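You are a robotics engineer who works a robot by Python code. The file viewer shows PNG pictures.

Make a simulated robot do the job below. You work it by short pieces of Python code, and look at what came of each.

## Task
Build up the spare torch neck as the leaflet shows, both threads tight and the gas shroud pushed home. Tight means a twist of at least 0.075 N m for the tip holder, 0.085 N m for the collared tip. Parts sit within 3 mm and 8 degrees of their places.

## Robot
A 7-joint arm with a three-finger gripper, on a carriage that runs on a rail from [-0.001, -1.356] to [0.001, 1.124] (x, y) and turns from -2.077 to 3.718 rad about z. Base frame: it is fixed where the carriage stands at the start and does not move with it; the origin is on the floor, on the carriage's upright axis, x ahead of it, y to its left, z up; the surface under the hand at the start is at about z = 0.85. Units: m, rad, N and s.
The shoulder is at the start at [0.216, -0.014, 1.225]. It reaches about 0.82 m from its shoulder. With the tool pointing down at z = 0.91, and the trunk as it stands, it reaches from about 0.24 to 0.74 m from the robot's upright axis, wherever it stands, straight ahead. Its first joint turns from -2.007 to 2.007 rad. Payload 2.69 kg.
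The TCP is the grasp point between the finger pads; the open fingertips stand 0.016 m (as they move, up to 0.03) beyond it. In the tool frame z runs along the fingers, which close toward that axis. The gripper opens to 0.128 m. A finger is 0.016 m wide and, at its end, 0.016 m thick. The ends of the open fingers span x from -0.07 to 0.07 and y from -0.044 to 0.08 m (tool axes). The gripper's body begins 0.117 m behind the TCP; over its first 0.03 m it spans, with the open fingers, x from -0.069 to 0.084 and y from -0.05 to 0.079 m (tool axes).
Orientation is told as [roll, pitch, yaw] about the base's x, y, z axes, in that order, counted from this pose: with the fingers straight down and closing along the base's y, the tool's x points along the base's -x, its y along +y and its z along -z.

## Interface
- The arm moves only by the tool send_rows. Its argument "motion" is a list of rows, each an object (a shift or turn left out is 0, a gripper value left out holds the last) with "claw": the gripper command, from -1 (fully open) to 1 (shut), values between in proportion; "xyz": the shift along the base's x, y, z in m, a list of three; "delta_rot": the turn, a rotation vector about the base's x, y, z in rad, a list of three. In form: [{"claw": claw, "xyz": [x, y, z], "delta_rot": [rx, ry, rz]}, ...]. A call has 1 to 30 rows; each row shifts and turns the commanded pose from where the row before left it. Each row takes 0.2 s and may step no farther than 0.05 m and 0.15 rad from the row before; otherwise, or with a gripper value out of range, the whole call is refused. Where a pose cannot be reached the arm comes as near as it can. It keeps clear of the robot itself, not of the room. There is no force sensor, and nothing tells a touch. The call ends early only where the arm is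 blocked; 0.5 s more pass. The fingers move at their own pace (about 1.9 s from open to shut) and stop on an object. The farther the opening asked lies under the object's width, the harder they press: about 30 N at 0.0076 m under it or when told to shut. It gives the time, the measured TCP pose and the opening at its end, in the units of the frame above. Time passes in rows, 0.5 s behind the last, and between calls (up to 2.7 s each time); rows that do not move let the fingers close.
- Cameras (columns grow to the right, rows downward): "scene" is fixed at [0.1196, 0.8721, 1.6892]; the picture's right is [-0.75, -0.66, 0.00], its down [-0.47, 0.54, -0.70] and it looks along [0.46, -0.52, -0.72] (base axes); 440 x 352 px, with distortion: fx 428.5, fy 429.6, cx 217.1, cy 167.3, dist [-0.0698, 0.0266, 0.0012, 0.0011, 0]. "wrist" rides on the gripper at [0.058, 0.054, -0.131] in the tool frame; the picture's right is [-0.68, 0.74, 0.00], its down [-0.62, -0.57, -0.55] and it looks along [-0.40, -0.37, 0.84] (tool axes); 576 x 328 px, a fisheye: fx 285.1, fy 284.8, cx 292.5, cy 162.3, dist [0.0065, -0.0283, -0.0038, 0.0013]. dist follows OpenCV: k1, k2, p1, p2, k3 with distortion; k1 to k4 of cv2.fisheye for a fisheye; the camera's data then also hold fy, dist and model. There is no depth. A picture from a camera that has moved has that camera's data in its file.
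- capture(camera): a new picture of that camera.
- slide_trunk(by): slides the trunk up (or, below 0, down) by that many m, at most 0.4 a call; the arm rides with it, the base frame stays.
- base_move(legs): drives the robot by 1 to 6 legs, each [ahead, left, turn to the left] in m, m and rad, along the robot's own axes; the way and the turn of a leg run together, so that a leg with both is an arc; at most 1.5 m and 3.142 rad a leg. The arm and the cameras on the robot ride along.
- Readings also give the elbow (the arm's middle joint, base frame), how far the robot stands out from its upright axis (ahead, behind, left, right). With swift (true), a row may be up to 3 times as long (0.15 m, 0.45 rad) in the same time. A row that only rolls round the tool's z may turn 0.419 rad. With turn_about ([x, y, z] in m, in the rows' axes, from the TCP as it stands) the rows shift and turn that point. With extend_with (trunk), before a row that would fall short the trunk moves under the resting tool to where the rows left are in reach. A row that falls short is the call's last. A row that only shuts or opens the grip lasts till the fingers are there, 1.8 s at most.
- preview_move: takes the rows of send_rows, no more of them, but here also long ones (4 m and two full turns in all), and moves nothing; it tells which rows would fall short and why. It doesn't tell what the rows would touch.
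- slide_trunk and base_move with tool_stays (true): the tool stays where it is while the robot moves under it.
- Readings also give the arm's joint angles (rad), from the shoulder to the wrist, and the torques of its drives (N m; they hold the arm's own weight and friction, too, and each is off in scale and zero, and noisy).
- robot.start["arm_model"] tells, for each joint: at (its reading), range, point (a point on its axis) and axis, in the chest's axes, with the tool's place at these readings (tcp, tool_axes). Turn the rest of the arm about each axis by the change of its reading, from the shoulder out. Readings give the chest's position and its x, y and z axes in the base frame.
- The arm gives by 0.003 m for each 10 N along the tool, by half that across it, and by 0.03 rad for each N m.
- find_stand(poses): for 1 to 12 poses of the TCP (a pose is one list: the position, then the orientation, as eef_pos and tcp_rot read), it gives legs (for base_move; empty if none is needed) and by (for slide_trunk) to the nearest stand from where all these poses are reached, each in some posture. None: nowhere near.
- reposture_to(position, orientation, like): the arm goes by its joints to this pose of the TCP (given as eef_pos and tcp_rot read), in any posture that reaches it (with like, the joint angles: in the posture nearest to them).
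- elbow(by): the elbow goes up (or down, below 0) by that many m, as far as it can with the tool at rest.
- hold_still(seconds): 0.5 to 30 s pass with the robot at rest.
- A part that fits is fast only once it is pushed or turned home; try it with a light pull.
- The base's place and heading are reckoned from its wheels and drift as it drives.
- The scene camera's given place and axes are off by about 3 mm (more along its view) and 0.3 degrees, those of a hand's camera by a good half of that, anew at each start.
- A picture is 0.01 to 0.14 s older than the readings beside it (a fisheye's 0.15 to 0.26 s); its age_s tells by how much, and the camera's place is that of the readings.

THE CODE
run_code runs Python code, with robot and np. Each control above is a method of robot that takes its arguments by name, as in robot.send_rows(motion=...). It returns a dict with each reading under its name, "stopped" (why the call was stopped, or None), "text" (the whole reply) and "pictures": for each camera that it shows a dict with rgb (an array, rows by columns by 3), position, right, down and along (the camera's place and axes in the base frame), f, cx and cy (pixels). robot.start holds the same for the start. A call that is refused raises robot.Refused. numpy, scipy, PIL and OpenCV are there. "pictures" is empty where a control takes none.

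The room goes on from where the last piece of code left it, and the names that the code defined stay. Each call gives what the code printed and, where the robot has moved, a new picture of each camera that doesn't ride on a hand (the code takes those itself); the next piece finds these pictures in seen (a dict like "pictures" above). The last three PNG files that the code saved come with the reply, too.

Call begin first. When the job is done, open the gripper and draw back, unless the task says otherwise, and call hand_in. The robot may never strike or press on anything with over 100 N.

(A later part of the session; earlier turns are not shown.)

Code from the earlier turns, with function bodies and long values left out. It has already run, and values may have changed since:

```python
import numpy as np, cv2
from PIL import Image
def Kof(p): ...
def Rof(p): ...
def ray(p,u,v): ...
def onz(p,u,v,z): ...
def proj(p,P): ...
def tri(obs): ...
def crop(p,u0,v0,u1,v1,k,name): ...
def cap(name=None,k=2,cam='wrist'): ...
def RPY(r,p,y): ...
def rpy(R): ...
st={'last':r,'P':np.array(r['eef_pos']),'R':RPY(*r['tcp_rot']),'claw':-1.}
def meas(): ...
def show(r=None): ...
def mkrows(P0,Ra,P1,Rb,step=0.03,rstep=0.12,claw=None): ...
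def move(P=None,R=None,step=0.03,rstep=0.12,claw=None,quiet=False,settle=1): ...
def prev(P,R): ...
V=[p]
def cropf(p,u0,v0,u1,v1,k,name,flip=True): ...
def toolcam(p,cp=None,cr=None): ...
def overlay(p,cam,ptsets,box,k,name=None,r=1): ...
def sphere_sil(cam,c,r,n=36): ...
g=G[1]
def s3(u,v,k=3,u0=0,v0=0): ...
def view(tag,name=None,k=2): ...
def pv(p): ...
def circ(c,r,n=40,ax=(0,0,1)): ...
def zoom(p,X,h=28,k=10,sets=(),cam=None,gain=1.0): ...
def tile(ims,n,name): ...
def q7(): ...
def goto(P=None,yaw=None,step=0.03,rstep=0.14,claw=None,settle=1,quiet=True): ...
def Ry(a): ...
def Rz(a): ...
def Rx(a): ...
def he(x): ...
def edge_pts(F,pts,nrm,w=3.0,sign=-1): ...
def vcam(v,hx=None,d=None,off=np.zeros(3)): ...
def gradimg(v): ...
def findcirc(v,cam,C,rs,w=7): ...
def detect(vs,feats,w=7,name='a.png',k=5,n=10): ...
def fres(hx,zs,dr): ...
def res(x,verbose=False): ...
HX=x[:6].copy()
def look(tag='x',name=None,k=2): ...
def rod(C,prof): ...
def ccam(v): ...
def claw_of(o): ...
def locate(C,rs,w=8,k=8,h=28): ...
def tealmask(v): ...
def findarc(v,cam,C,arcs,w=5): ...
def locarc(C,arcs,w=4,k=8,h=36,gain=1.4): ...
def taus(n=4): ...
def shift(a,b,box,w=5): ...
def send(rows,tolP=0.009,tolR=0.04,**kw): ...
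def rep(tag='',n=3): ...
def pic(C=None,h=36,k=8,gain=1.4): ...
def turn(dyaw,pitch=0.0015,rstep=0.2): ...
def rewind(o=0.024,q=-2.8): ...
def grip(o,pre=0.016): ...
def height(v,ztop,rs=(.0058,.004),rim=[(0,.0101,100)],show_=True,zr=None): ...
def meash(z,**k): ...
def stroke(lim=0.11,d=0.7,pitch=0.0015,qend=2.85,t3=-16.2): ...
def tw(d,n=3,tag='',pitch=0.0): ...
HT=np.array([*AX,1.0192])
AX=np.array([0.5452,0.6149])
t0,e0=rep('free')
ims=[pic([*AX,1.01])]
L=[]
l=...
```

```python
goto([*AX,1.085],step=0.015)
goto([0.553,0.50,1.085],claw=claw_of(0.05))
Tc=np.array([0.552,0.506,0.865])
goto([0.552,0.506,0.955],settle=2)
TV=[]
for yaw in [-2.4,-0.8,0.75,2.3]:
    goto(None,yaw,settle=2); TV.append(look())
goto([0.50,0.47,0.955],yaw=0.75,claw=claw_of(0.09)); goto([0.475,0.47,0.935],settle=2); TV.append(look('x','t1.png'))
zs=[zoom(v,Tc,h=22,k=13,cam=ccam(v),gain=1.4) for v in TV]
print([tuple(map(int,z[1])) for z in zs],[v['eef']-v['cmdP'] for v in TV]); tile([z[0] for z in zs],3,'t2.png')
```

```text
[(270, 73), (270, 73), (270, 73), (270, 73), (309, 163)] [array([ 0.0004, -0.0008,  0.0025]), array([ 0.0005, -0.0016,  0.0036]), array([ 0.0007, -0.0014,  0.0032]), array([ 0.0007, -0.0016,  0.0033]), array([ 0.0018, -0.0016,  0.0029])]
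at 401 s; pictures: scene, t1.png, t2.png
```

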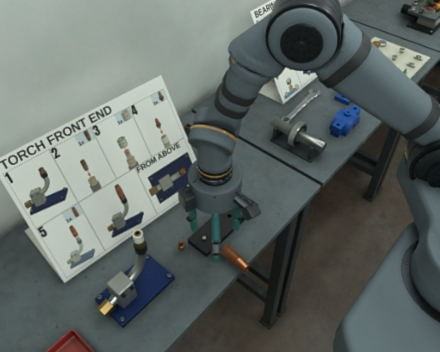

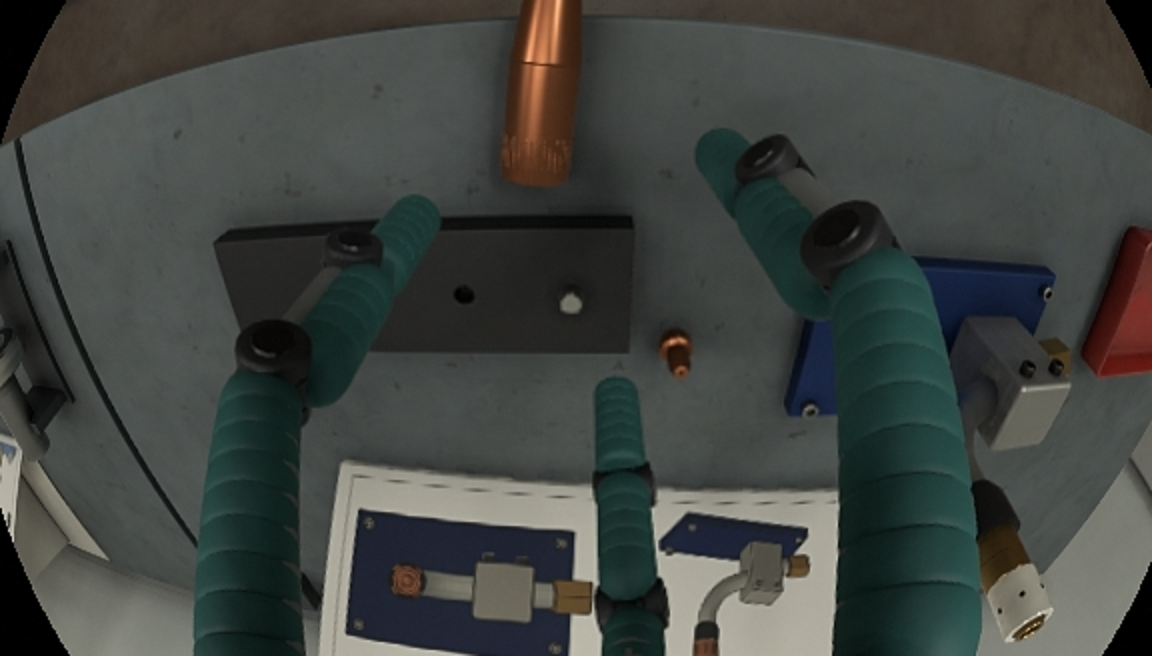

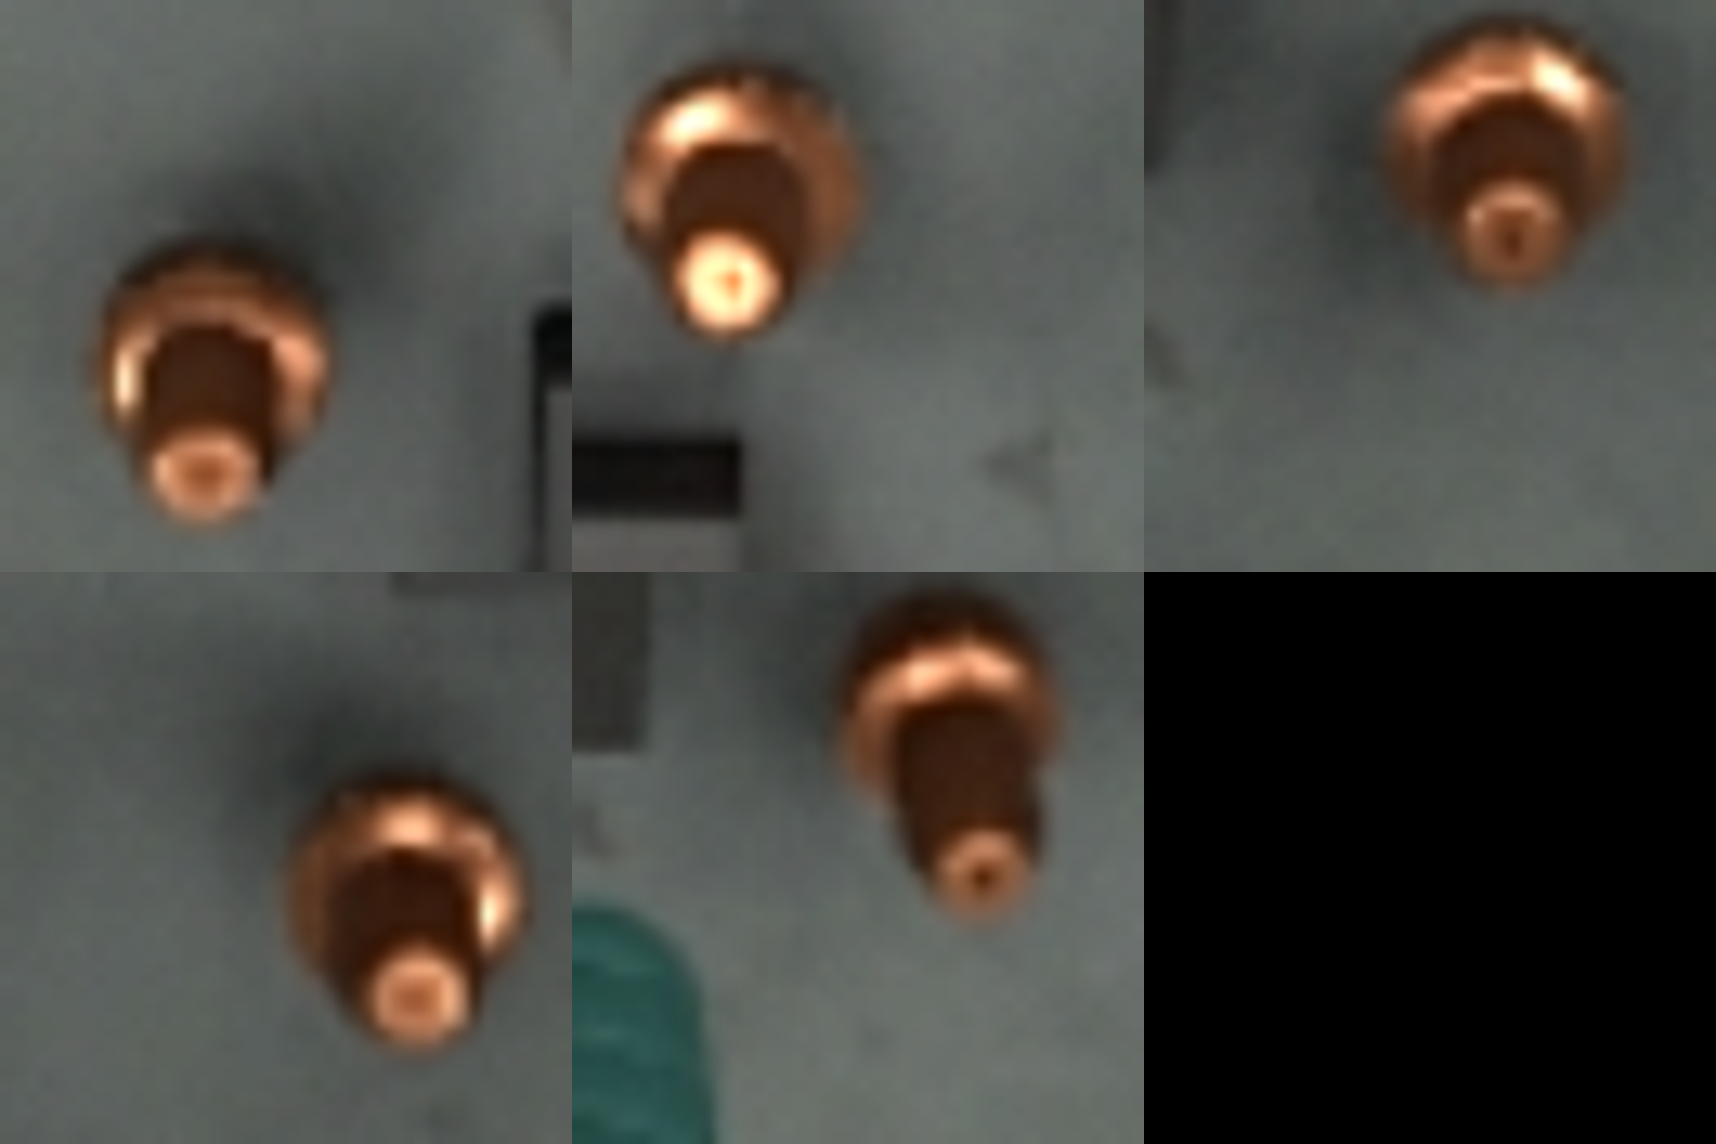

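```python
pk=[(204,475),(728-572,283),(1512-1144,238),(417,998-572),(983-572,875-572)]
ob_=[(ccam(v),z[1][0]+(a+.5)/13-.5,z[1][1]+(b+.5)/13-.5) for v,z,(a,b) in zip(TV,zs,pk)]
TT,e_=tri(ob_[:4]);print(TT,e_);print(tri(ob_))
ims=[]
for i in [0,3,4]:
    v=TV[i];cam=ccam(v)
    T_=onz(cam,ob_[i][1],ob_[i][2],TT[2])
    ims.append(zoom(v,T_-[0,0,.01],h=18,k=16,cam=cam,gain=1.6,sets=rod(T_,[(0,3.2)])+rod(T_,[(-14,4.5)])+rod(T_,[(-16,7.2)])+rod(T_,[(-20,7.2)]))[0])
a=V[1]['rgb'][::-1,::-1]
ims.append(np.array(Image.fromarray(a[105:141,351:387]).resize((576,576),Image.BICUBIC)))
ims.append(np.array(Image.fromarray(a[63:99,387:423]).resize((576,576),Image.BICUBIC)))
ims.append(np.array(Image.fromarray(a[100:136,173:209]).resize((576,576),Image.BICUBIC)))
tile(ims,3,'t3.png')
```

```text
[0.5442 0.5107 0.8768] [array([0.6, 0.1]), array([ 0.4, -0.2]), array([ 0.2, -0.1]), array([0.2, 0.2])]
(array([0.5441, 0.511 , 0.8766]), [array([0.4, 0.1]), array([ 0.3, -0.6]), array([ 0.5, -0.3]), array([0.3, 0.4]), array([-0.9,  0.4])])
at 401 s; pictures: t3.png
```

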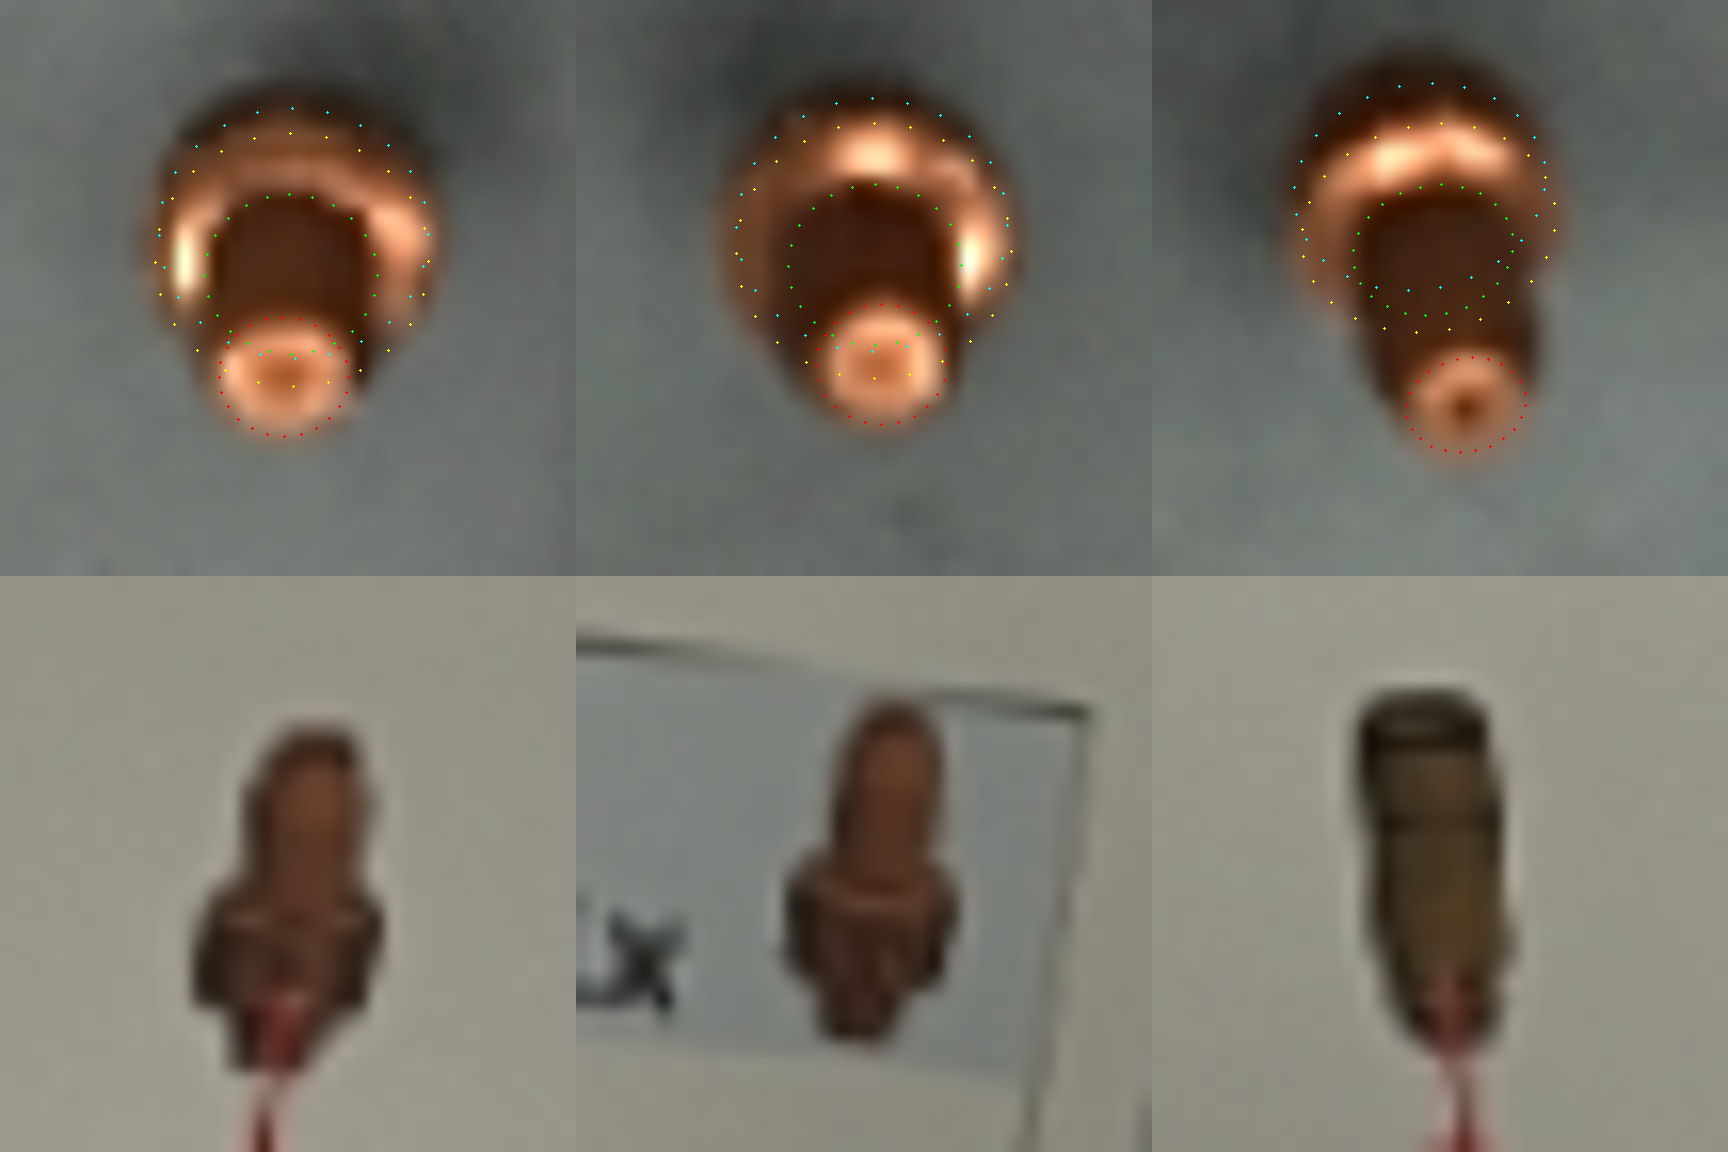

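```python
goto([0.50,0.48,0.96]); goto([0.5442,0.5107,0.95],yaw=1.92,claw=claw_of(0.026))
goto([0.5442,0.5107,0.905],step=0.01,settle=2)
l=locate(TT,[.0032],w=3,h=36); print(l['X'],l['v']['eef']-l['v']['cmdP'])
ps=cap(cam='scene'); cropf(ps,110,150,240,280,7,'t4.png',False)
tile([l['im']],1,'t5.png')
```

```text
[0.5443 0.5107 0.8768] [0.0013 0.0001 0.0027]
at 406 s; pictures: scene, t4.png, t5.png
```

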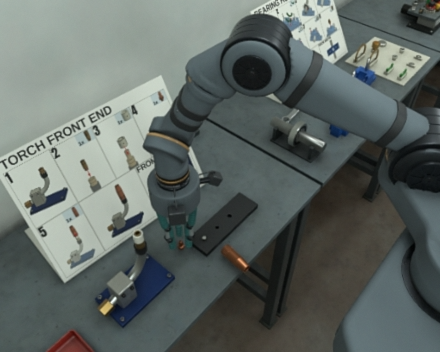

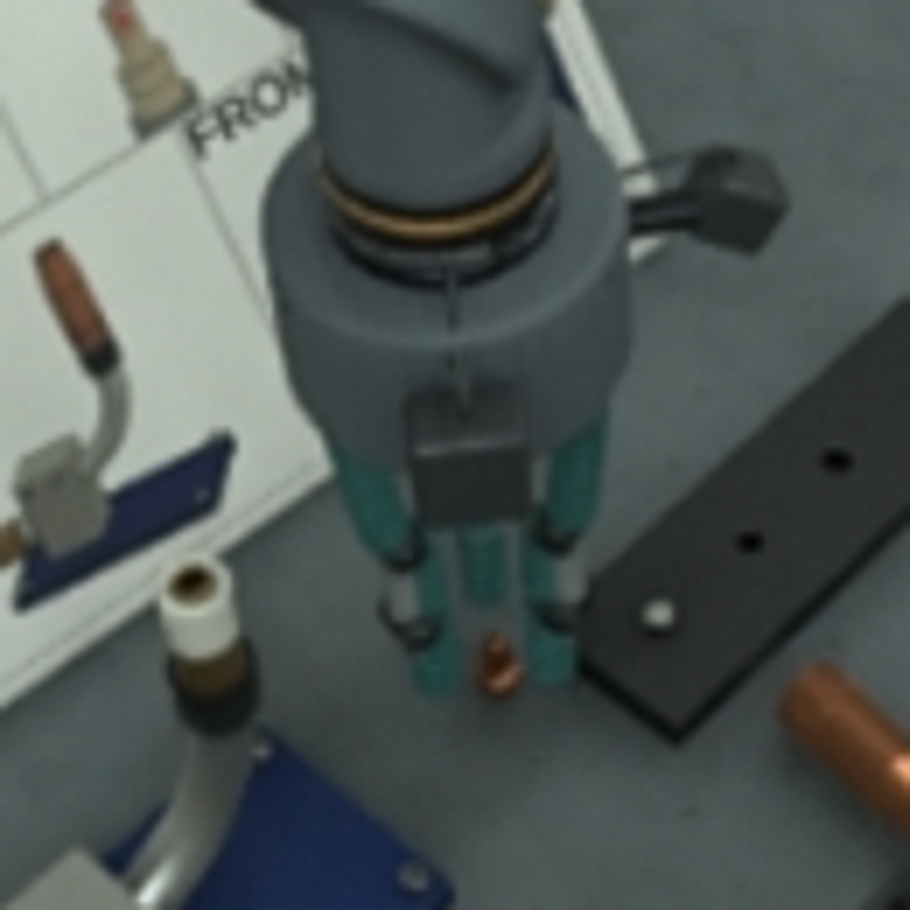

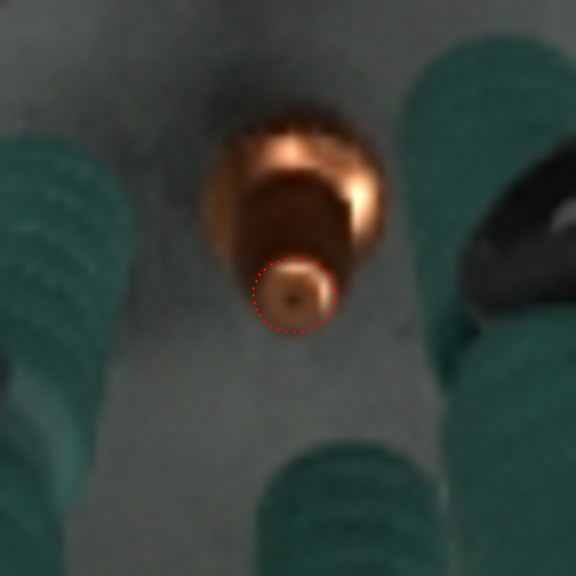

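```python
Tx=np.array([0.5443,0.5107])
goto([*Tx,0.887],step=0.005,settle=1); t0,e0=rep('free')
for z in [0.8845,0.883,0.882,0.881,0.880,0.879,0.878]:
    goto([*Tx,z],step=0.002,settle=0); t,e=rep(n=2)
    if t[2]-t0[2]>0.8: print('contact'); break
l=locate(TT,[.0032],w=3,h=40); print(l['X']); tile([l['im']],1,'t6.png')
```

```text
free yaw 1.92 z 0.8870 tau [ -0.29  -0.01 -15.95  -3.14  -0.06  -0.02  -0.04] eef-cmd [ 0.3 -1.5  4.1] eefz 0.8911 open 0.0259
 yaw 1.92 z 0.8845 tau [ -0.3    0.03 -15.97  -3.14  -0.07  -0.02  -0.03] eef-cmd [-0.2 -0.6  2.7] eefz 0.8872 open 0.0259
 yaw 1.92 z 0.8830 tau [ -0.38  -0.06 -15.88  -3.16  -0.05  -0.02  -0.04] eef-cmd [ 0.3 -1.   2.5] eefz 0.8855 open 0.0259
 yaw 1.92 z 0.8820 tau [ -0.42  -0.01 -15.86  -3.16  -0.06   0.    -0.02] eef-cmd [ 1.4 -1.9  1.3] eefz 0.8833 open 0.0259
 yaw 1.92 z 0.8810 tau [ -0.36   0.03 -15.9   -3.13  -0.06  -0.02  -0.04] eef-cmd [-0.5 -0.7  2.1] eefz 0.8831 open 0.0259
 yaw 1.92 z 0.8800 tau [ -0.42   0.05 -15.9   -3.17  -0.06   0.    -0.04] eef-cmd [ 1.3 -1.5  3.1] eefz 0.8831 open 0.0259
 yaw 1.92 z 0.8790 tau [ -0.33   0.02 -16.    -3.14  -0.06   0.    -0.03] eef-cmd [ 1.2 -0.8  2.2] eefz 0.8812 open 0.0259
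 yaw 1.92 z 0.8780 tau [ -0.38  -0.02 -16.    -3.14  -0.06   0.01  -0.03] eef-cmd [ 0.2 -1.6  1.6] eefz 0.8796 open 0.0259
[0.5444 0.5111 0.8768]
at 415 s; pictures: scene, t6.png
```

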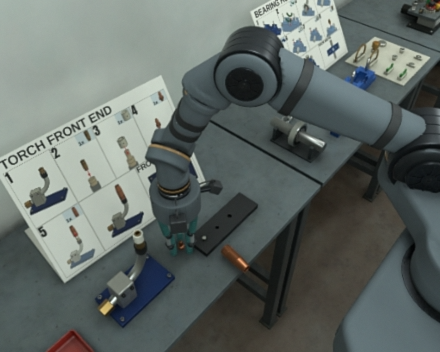

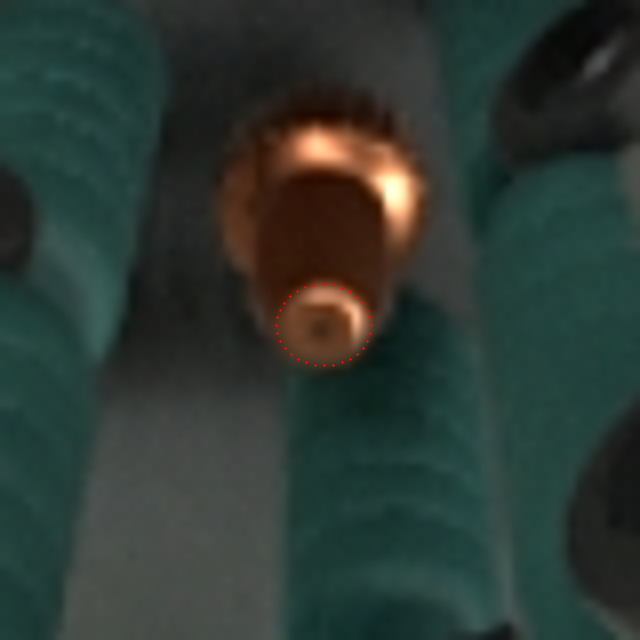

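```python
for z in [0.877,0.876,0.875,0.874]:
    goto([*Tx,z],step=0.002,settle=0); t,e=rep(n=2)
    if t[2]-t0[2]>0.8: print('contact'); break
v=look()
TC=toolcam(g,*he(HX))
im=overlay(v,TC,[np.vstack([sphere_sil(TC,[(.013+.008)*np.cos(a),(.013+.008)*np.sin(a),0.025],.008) for a in np.radians([90,210,330])])]+[circ([0,0,st['P'][2]-0.8768+dz],r) for dz,r in [(0,.0032),(0.015,.0075),(0.022,.0075)]],(235,90,345,185),9)
tile([im],1,'t7.png')
```

```text
yaw 1.92 z 0.8770 tau [ -0.45   0.01 -16.17  -3.26  -0.08  -0.05  -0.02] eef-cmd [ 0.5 -2.4  3. ] eefz 0.8800 open 0.0259
 yaw 1.92 z 0.8760 tau [ -0.36  -0.04 -15.28  -2.77  -0.03   0.06  -0.06] eef-cmd [ 0.6 -2.3  3.9] eefz 0.8799 open 0.0259
 yaw 1.92 z 0.8750 tau [ -0.53  -0.1  -14.18  -2.5   -0.01   0.04  -0.06] eef-cmd [ 0.6 -2.3  4.9] eefz 0.8799 open 0.0259
contact
at 419 s; pictures: scene, t7.png
```

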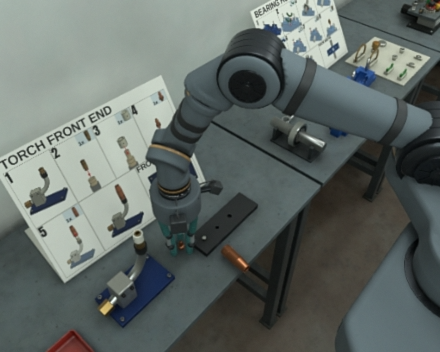

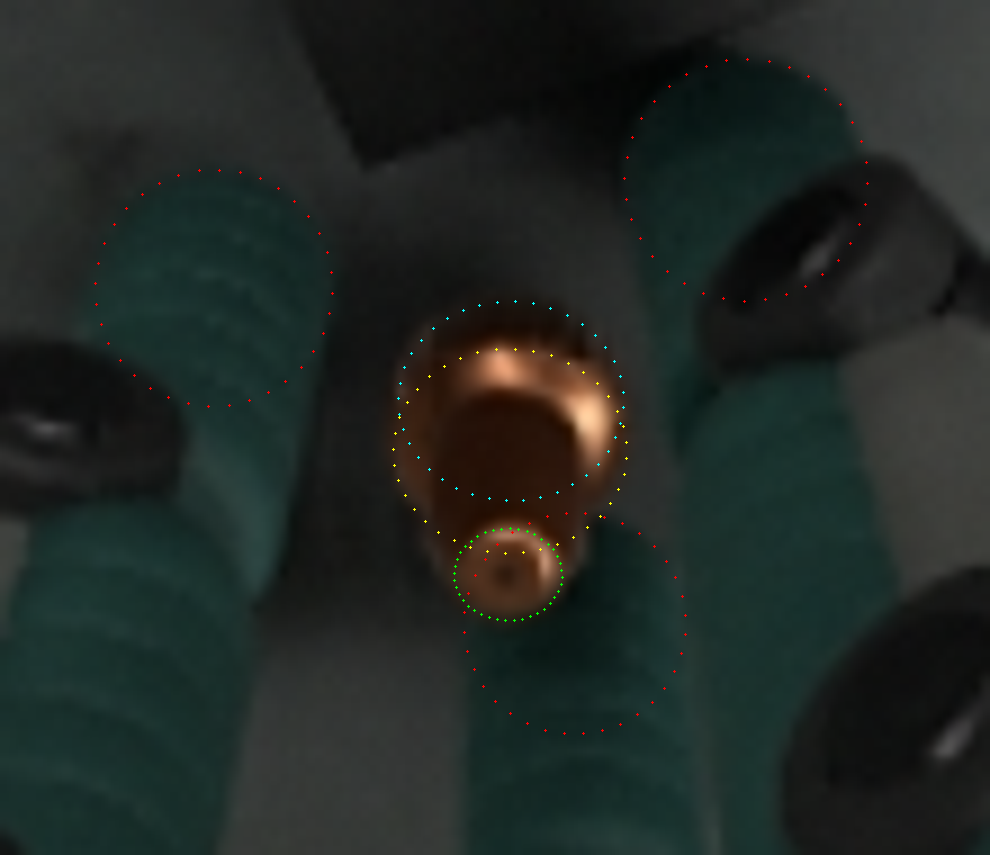

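```python
goto([*Tx,0.8778],step=0.002); rep()
def tipov(v,top=0.001):
    return overlay(dict(v,rgb=np.clip(v['rgb']*1.5,0,255).astype(np.uint8)),TC,[circ([0,0,top+dz],r) for dz,r in [(0,.0032),(0.015,.0075),(0.022,.0075)]],(262,110,322,175),9)
ims=[tipov(look())]
for o in [0.022,0.018,0.0148]:
    send([{'claw':claw_of(o)},{}]); print(o,st['last']['opening'])
send([{'claw':claw_of(0.008)},{},{}]); rep()
ims.append(tipov(look()))
goto(st['P']+[0,0,0.04],step=0.008); rep()
ims.append(tipov(look()))
tile(ims,3,'t8.png')
```

```text
yaw 1.92 z 0.8778 tau [ -0.52   0.09 -16.14  -3.31  -0.06  -0.01  -0.03] eef-cmd [ 0.3 -1.9  2.2] eefz 0.8800 open 0.0259
0.022 0.0221
0.018 0.0182
0.0148 0.0153
 yaw 1.92 z 0.8778 tau [ -0.46   0.03 -16.08  -3.22  -0.04   0.01  -0.04] eef-cmd [ 0.5 -2.1  2.2] eefz 0.8800 open 0.0146
 yaw 1.92 z 0.9178 tau [ -0.36  -0.01 -15.88  -3.63  -0.04  -0.03  -0.02] eef-cmd [ 0.3 -2.4  2.3] eefz 0.9201 open 0.0146
at 427 s; pictures: scene, t8.png
```

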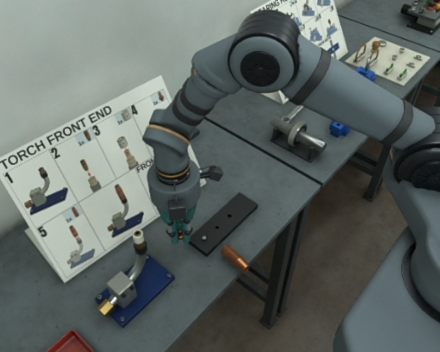

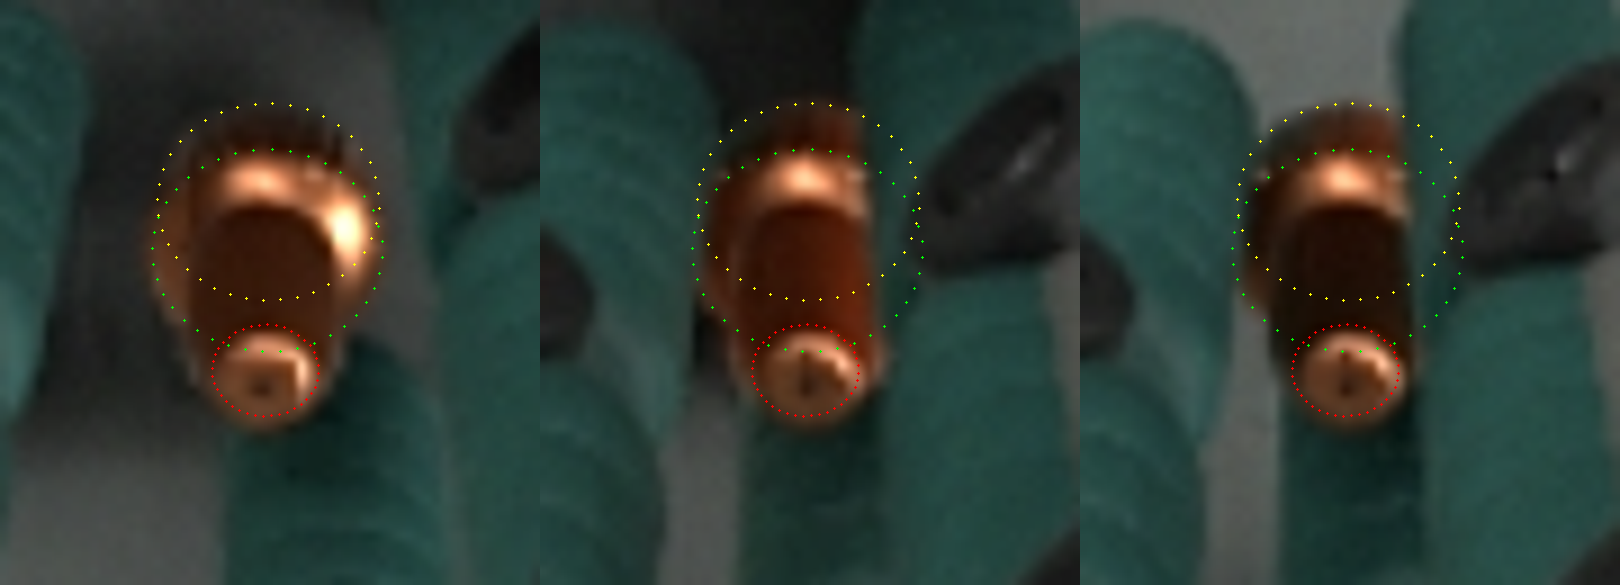

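```python
goto([*Tx,1.085],step=0.025)
AX=np.array([0.5452,0.6145])
goto([*AX,1.085]); goto([*AX,1.070],step=0.008)
L=[]
for yaw in [0.75,-0.8,-2.4,2.3]:
    goto(None,yaw,settle=2)
    l=locate([*AX,1.018],[.0098,.0067,.004],w=3,h=36); L.append(l); print(l['X'],l['v']['eef']-l['v']['cmdP'])
print(tri([l['ob'] for l in L])); show()
tile([l['im'] for l in L],2,'t9.png')
```

```text
[0.544  0.6147 1.018 ] [ 0.0005 -0.0025  0.0034]
[0.5443 0.6149 1.018 ] [ 0.0002 -0.002   0.0037]
[0.5447 0.6152 1.018 ] [-0.     -0.0022  0.0036]
[0.545  0.6142 1.018 ] [ 0.0002 -0.0019  0.0033]
(array([0.5445, 0.6148, 1.0172]), [array([0.1, 0.3]), array([ 0.3, -0.3]), array([ 0.6, -0.2]), array([0.7, 0.3])])
t 439.8 pos [0.5454, 0.6126, 1.0733] rot [-0.004, -0.004, 2.286] open 0.0147 stopped None 
  q [0.412, -1.049, 0.691, 1.454, -0.314, 1.164, -1.97] tau [-0.57, 0.11, -15.24, -5.2, -0.09, 0.04, 0.0]
at 440 s; pictures: scene, t9.png
```

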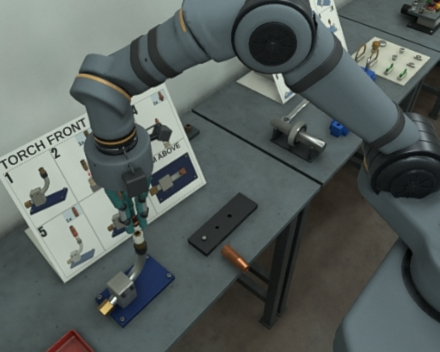

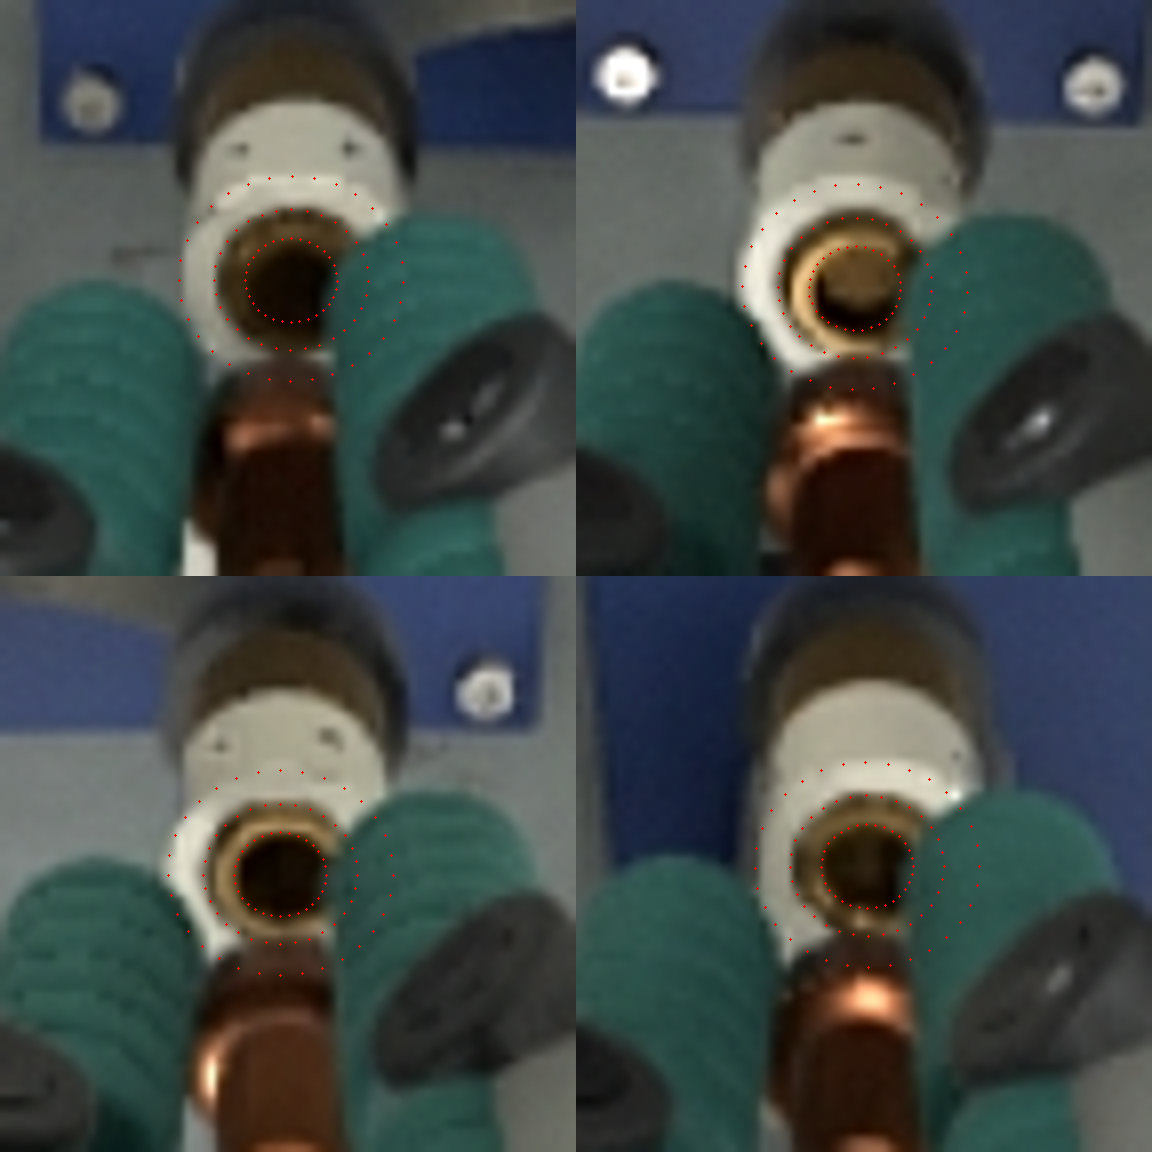

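```python
AX=np.array([0.5446,0.6149])
goto(None,st['yaw']+(q7()+2.78))
goto([*AX,1.053],step=0.005,settle=2)
l=locarc([*AX,1.0172],[(0,.0067,80),(-0.0197,.0098,60)],w=2); print(l['X']); ims=[l['im']]
t0,e0=rep('free')
for z in [1.050,1.049,1.048,1.047,1.046,1.045,1.044,1.043]:
    goto([*AX,z],step=0.002,settle=0); t,e=rep(n=2)
    if t[2]-t0[2]>1.2: print('contact'); break
ims.append(pic([*AX,1.017])); tile(ims,2,'u1.png')
```

```text
[0.5448 0.6137 1.0172]
free yaw 3.11 z 1.0530 tau [ -0.56   0.08 -15.66  -5.09  -0.09  -0.02  -0.04] eef-cmd [ 0.7 -1.5  3.3] eefz 1.0563 open 0.0142
 yaw 3.11 z 1.0500 tau [ -0.49   0.06 -15.8   -5.    -0.1   -0.05  -0.03] eef-cmd [ 0.6 -2.8  3.7] eefz 1.0537 open 0.0142
 yaw 3.11 z 1.0490 tau [ -1.63  -0.96 -15.58  -4.84   0.42   0.22  -0.02] eef-cmd [ 0.7 -0.9  2.6] eefz 1.0516 open 0.0149
 yaw 3.11 z 1.0480 tau [ -1.28  -0.77 -15.38  -4.64   0.34   0.16  -0.04] eef-cmd [ 0.7 -3.6  2.7] eefz 1.0507 open 0.0149
 yaw 3.11 z 1.0470 tau [ -1.7   -1.1  -14.48  -4.22   0.5    0.26  -0.01] eef-cmd [ 0.7 -3.6  3.7] eefz 1.0507 open 0.0149
 yaw 3.11 z 1.0460 tau [ -1.76  -1.23 -13.68  -3.84   0.54   0.21   0.  ] eef-cmd [ 0.7 -3.6  4.7] eefz 1.0507 open 0.0149
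contact
at 448 s; pictures: scene, u1.png
```

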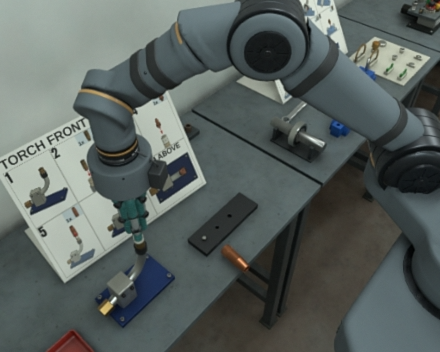

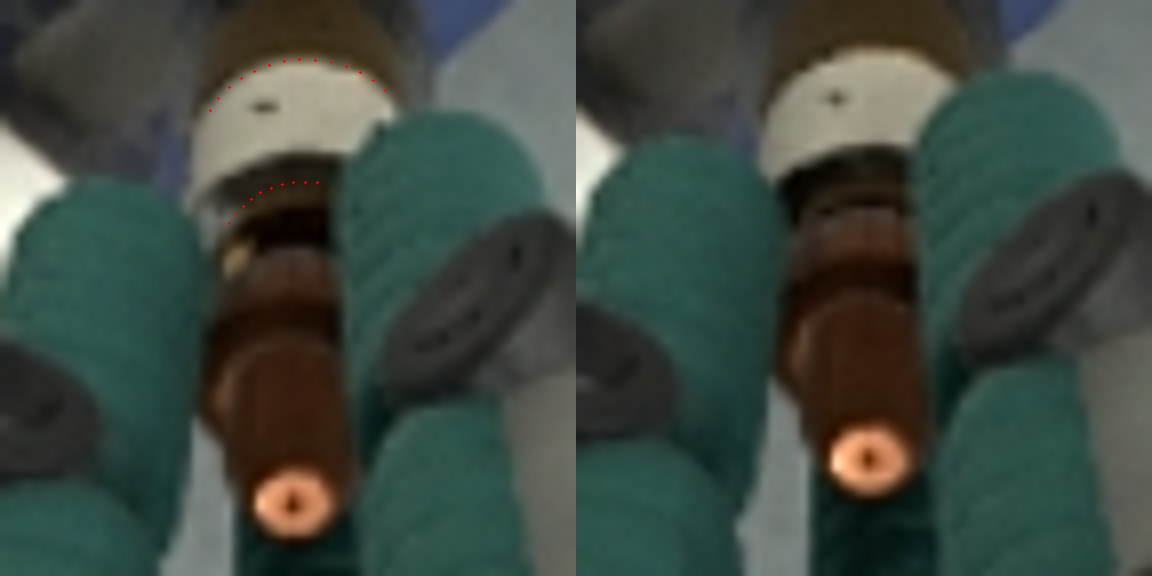

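```python
AX=np.array([0.5449,0.6144])
goto([*AX,1.0463],step=0.002,settle=0); rep()
hit=stroke(lim=0.09,d=0.7,pitch=0.0013,t3=-14.8); print(hit)
tile([pic([*AX,1.017])],1,'u2.png')
```

```text
yaw 3.11 z 1.0463 tau [ -1.08  -0.57 -13.55  -3.98   0.24   0.09  -0.04] eef-cmd [ 0.4 -3.2  4.4] eefz 1.0507 open 0.0149
q7 -2.05 ch 1.2567 yaw 2.41 z 1.0462 tau [ -1.33  -0.72 -13.67  -3.92   0.32   0.07  -0.  ] eef-cmd [ 0.4 -3.1  4.3] eefz 1.0505 open 0.0147
q7 -1.35 ch 1.2567 yaw 1.71 z 1.0460 tau [ -1.3   -0.72 -13.66  -4.11   0.43   0.02  -0.03] eef-cmd [ 0.4 -3.3  4.3] eefz 1.0503 open 0.0147
q7 -0.64 ch 1.2537 yaw 1.01 z 1.0459 tau [ -1.36  -0.74 -13.47  -3.86   0.4    0.16  -0.02] eef-cmd [ 0.2 -1.1  4.8] eefz 1.0507 open 0.0147
q7 0.05 ch 1.2537 yaw 0.31 z 1.0457 tau [ -1.26  -0.62 -13.4   -3.83   0.29   0.11  -0.02] eef-cmd [ 0.2 -1.   4.9] eefz 1.0506 open 0.0147
q7 0.76 ch 1.2571 yaw -0.39 z 1.0456 tau [ -1.36  -0.56 -14.01  -4.28   0.28  -0.04  -0.02] eef-cmd [ 0.2 -1.   4.8] eefz 1.0504 open 0.0144
q7 1.46 ch 1.2571 yaw -1.09 z 1.0454 tau [ -0.62  -0.34 -14.19  -3.69   0.16   0.53  -0.06] eef-cmd [ 0.2 -1.2  4.8] eefz 1.0502 open 0.0144
q7 2.15 ch 1.2571 yaw -1.79 z 1.0453 tau [ -0.78  -0.24 -14.51  -4.2    0.1    0.15  -0.02] eef-cmd [ 0.1 -1.8  4.5] eefz 1.0498 open 0.0145
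q7 2.85 ch 1.2601 yaw -2.49 z 1.0451 tau [ -0.41  -0.06 -14.36  -3.86  -0.01   0.26  -0.02] eef-cmd [ 0.1 -1.8  4.5] eefz 1.0496 open 0.0145
False
at 463 s; pictures: scene, u2.png
```

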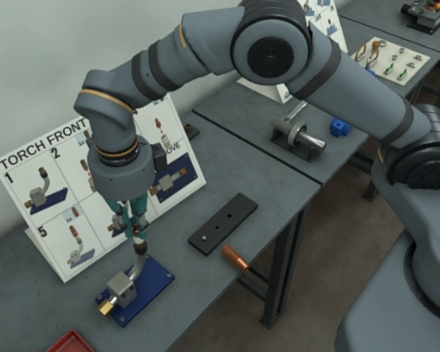

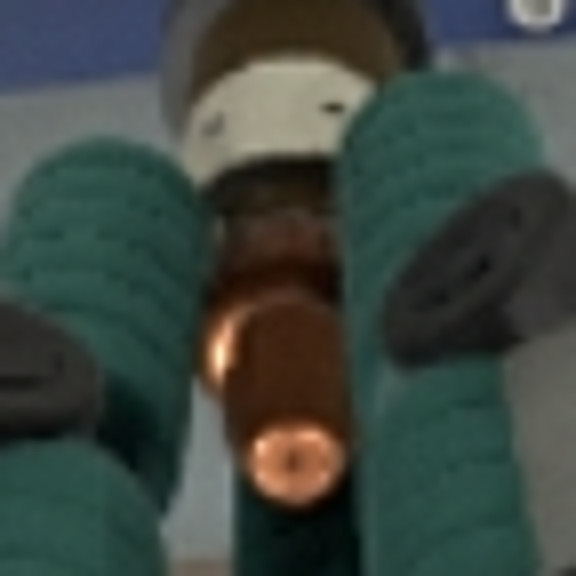

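```python
z=st['P'][2]
goto([*AX,z+0.0015],step=0.001); rep('neutral')
goto([*AX,z+0.0033],step=0.001); t,e=rep('pull')
goto([*AX,z+0.0012],step=0.001); rep('neutral')
```

```text
neutral yaw -2.49 z 1.0466 tau [ -0.41   0.09 -17.01  -5.65  -0.13  -0.04  -0.07] eef-cmd [ 0.1 -1.8  3.1] eefz 1.0497 open 0.0145
pull yaw -2.49 z 1.0484 tau [ -0.35   0.25 -18.84  -6.72  -0.18  -0.34  -0.06] eef-cmd [ 0.2 -1.8  1.3] eefz 1.0497 open 0.0145
neutral yaw -2.49 z 1.0463 tau [ -0.45   0.04 -16.47  -5.37  -0.12  -0.2   -0.03] eef-cmd [ 0.1 -1.8  3.3] eefz 1.0497 open 0.0145
at 468 s; pictures: scene
```

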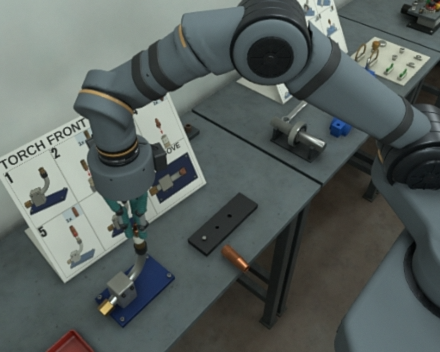

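```python
def rewind_meas(nose,o=0.027,name='u3.png'):
    send([{'claw':claw_of(o)},{},{}])
    obN=[];obD=[];ims=[];E=[]
    y0=st['yaw']
    for k in range(4):
        goto(None,y0+k*np.pi/2,settle=2)
        v=look();cam=ccam(v);E.append(v['eef']-v['cmdP'])
        c,uv,_=findcirc(v,cam,np.array([*AX,nose]),[.0030],4); obN.append((cam,*c))
        c2,uv2=findarc(v,cam,np.array([*AX,0.9975]),[(0,.0098,65)],3.5); obD.append((cam,*c2))
        im,(u0,v0)=zoom(v,[*AX,1.024],h=40,k=6,cam=cam,gain=1.3)
        for u,vv in np.vstack([uv,uv2]): cv2.circle(im,(int((u-u0+.5)*6),int((vv-v0+.5)*6)),1,(255,0,0),-1)
        ims.append(im)
    goto(None,st['yaw']+(q7()+2.78),settle=1);E.append(meas()[0]-st['P'])
    N_,eN=tri(obN);D_,eD=tri(obD); print('nose',N_,'base',D_,'height %.1f'%((N_[2]-D_[2])*1e3),'eef-cmd',np.mean(E,0)*1e3)
    tile(ims,4,name); return N_,D_
N_,D_=rewind_meas(1.046)
```

```text
nose [0.5448 0.6145 1.0466] base [0.5447 0.6148 0.9961] height 50.4 eef-cmd [ 0.8    -1.66    3.1178]
at 476 s; pictures: scene, u3.png
```

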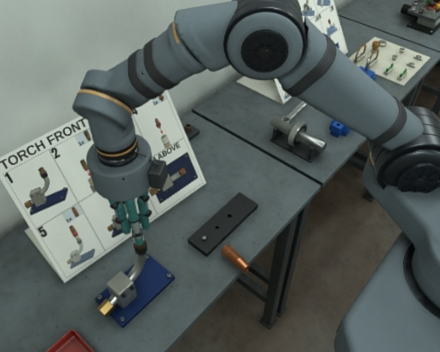

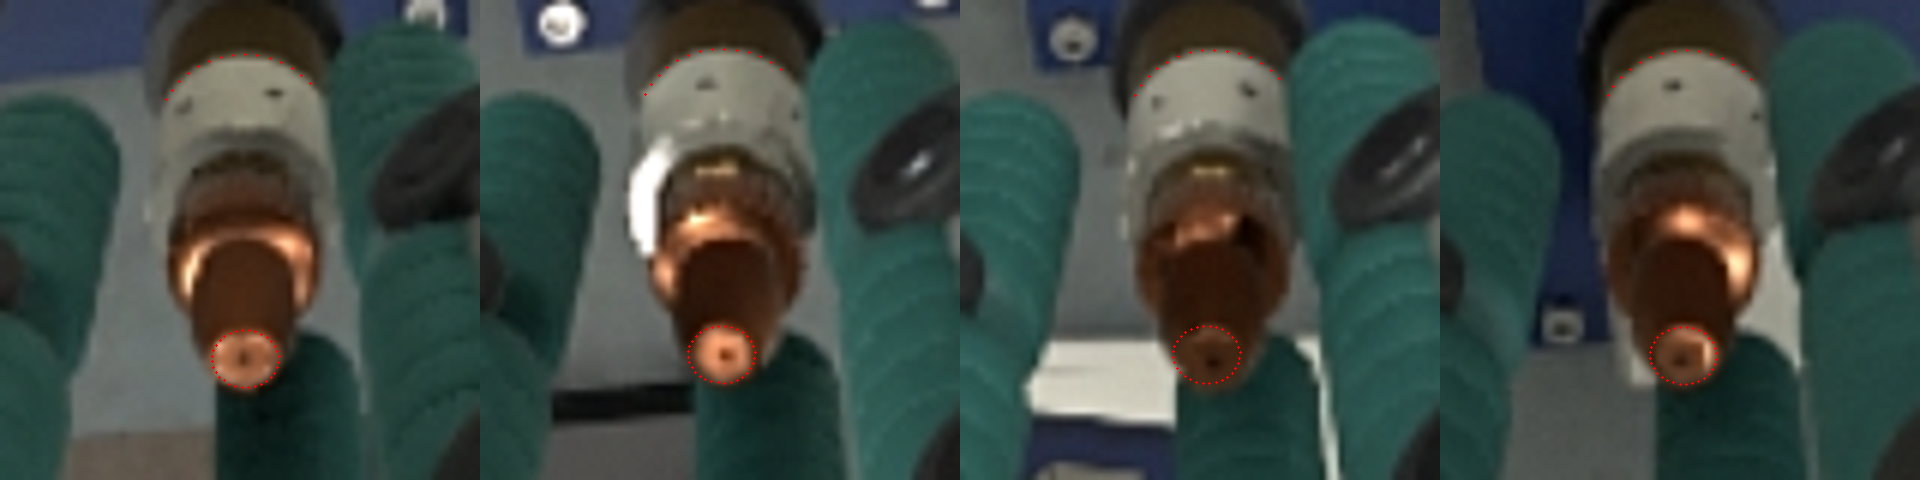

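```python
def stroke2(t3=-15.7,pitch=0.0012,d=0.44,nstop=4):
    T=[];cnt=0
    while q7()+d<2.9:
        r=send([{'delta_rot':[0,0,-d/3],'xyz':[0,0,-d/3/(2*np.pi)*(pitch if cnt==0 else 0)]}]*3); st['yaw']-=d
        t=r['joint torques']; T.append((r['joint angles'][6],t[6],t[2],t[0],r['eef_pos'][2],r['opening']))
        cnt=cnt+1 if t[6]>0.06 else 0
        if cnt>=nstop: break
        ex=t[2]-t3
        if abs(ex)>2.2: goto(st['P']+[0,0,np.clip(ex/3,-0.7,0.7)*1e-3],settle=0)
    print(np.array(T).T); return cnt>=nstop
AX=np.array([0.5450,0.6144])
goto([*AX,D_[2]+0.0507]); grip(0.0,pre=0.019); rep('gripped',2)
hit=stroke2(); print(hit,st['P'])
if not hit: N_,D_=rewind_meas(N_[2]-0.0012)
```

```text
gripped yaw 3.14 z 1.0468 tau [ -0.72  -0.31 -15.43  -4.56   0.09   0.31  -0.03] eef-cmd [ 0.1 -1.4  3.2] eefz 1.0500 open 0.0145
[[ -2.334   -1.894   -1.461   -1.011   -0.565   -0.124    0.321    0.759    1.197    1.634    2.063    2.499 ]
 [  0.01     0.      -0.03     0.02    -0.01     0.01    -0.1     -0.07    -0.01     0.      -0.09     0.01  ]
 [-15.8    -15.9    -15.72   -15.56   -15.89   -16.02   -16.83   -18.8    -17.57   -17.42   -18.14   -17.53  ]
 [ -0.71    -0.72    -0.51    -0.35    -1.16    -0.58    -0.2     -0.82    -0.63    -0.47     0.21    -0.18  ]
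 [  1.0499   1.0498   1.0497   1.0497   1.0496   1.0484   1.0483   1.0483   1.0482   1.0481   1.0481   1.048 ]
 [  0.0145   0.0145   0.0145   0.0145   0.0145   0.0145   0.0145   0.0145   0.0145   0.0145   0.0145   0.0145]]
False [0.545  0.6144 1.0444]
nose [0.5452 0.6141 1.0439] base [0.5448 0.6144 0.9941] height 49.8 eef-cmd [-0.38  -2.08   4.783]
at 500 s; pictures: scene, u3.png
```

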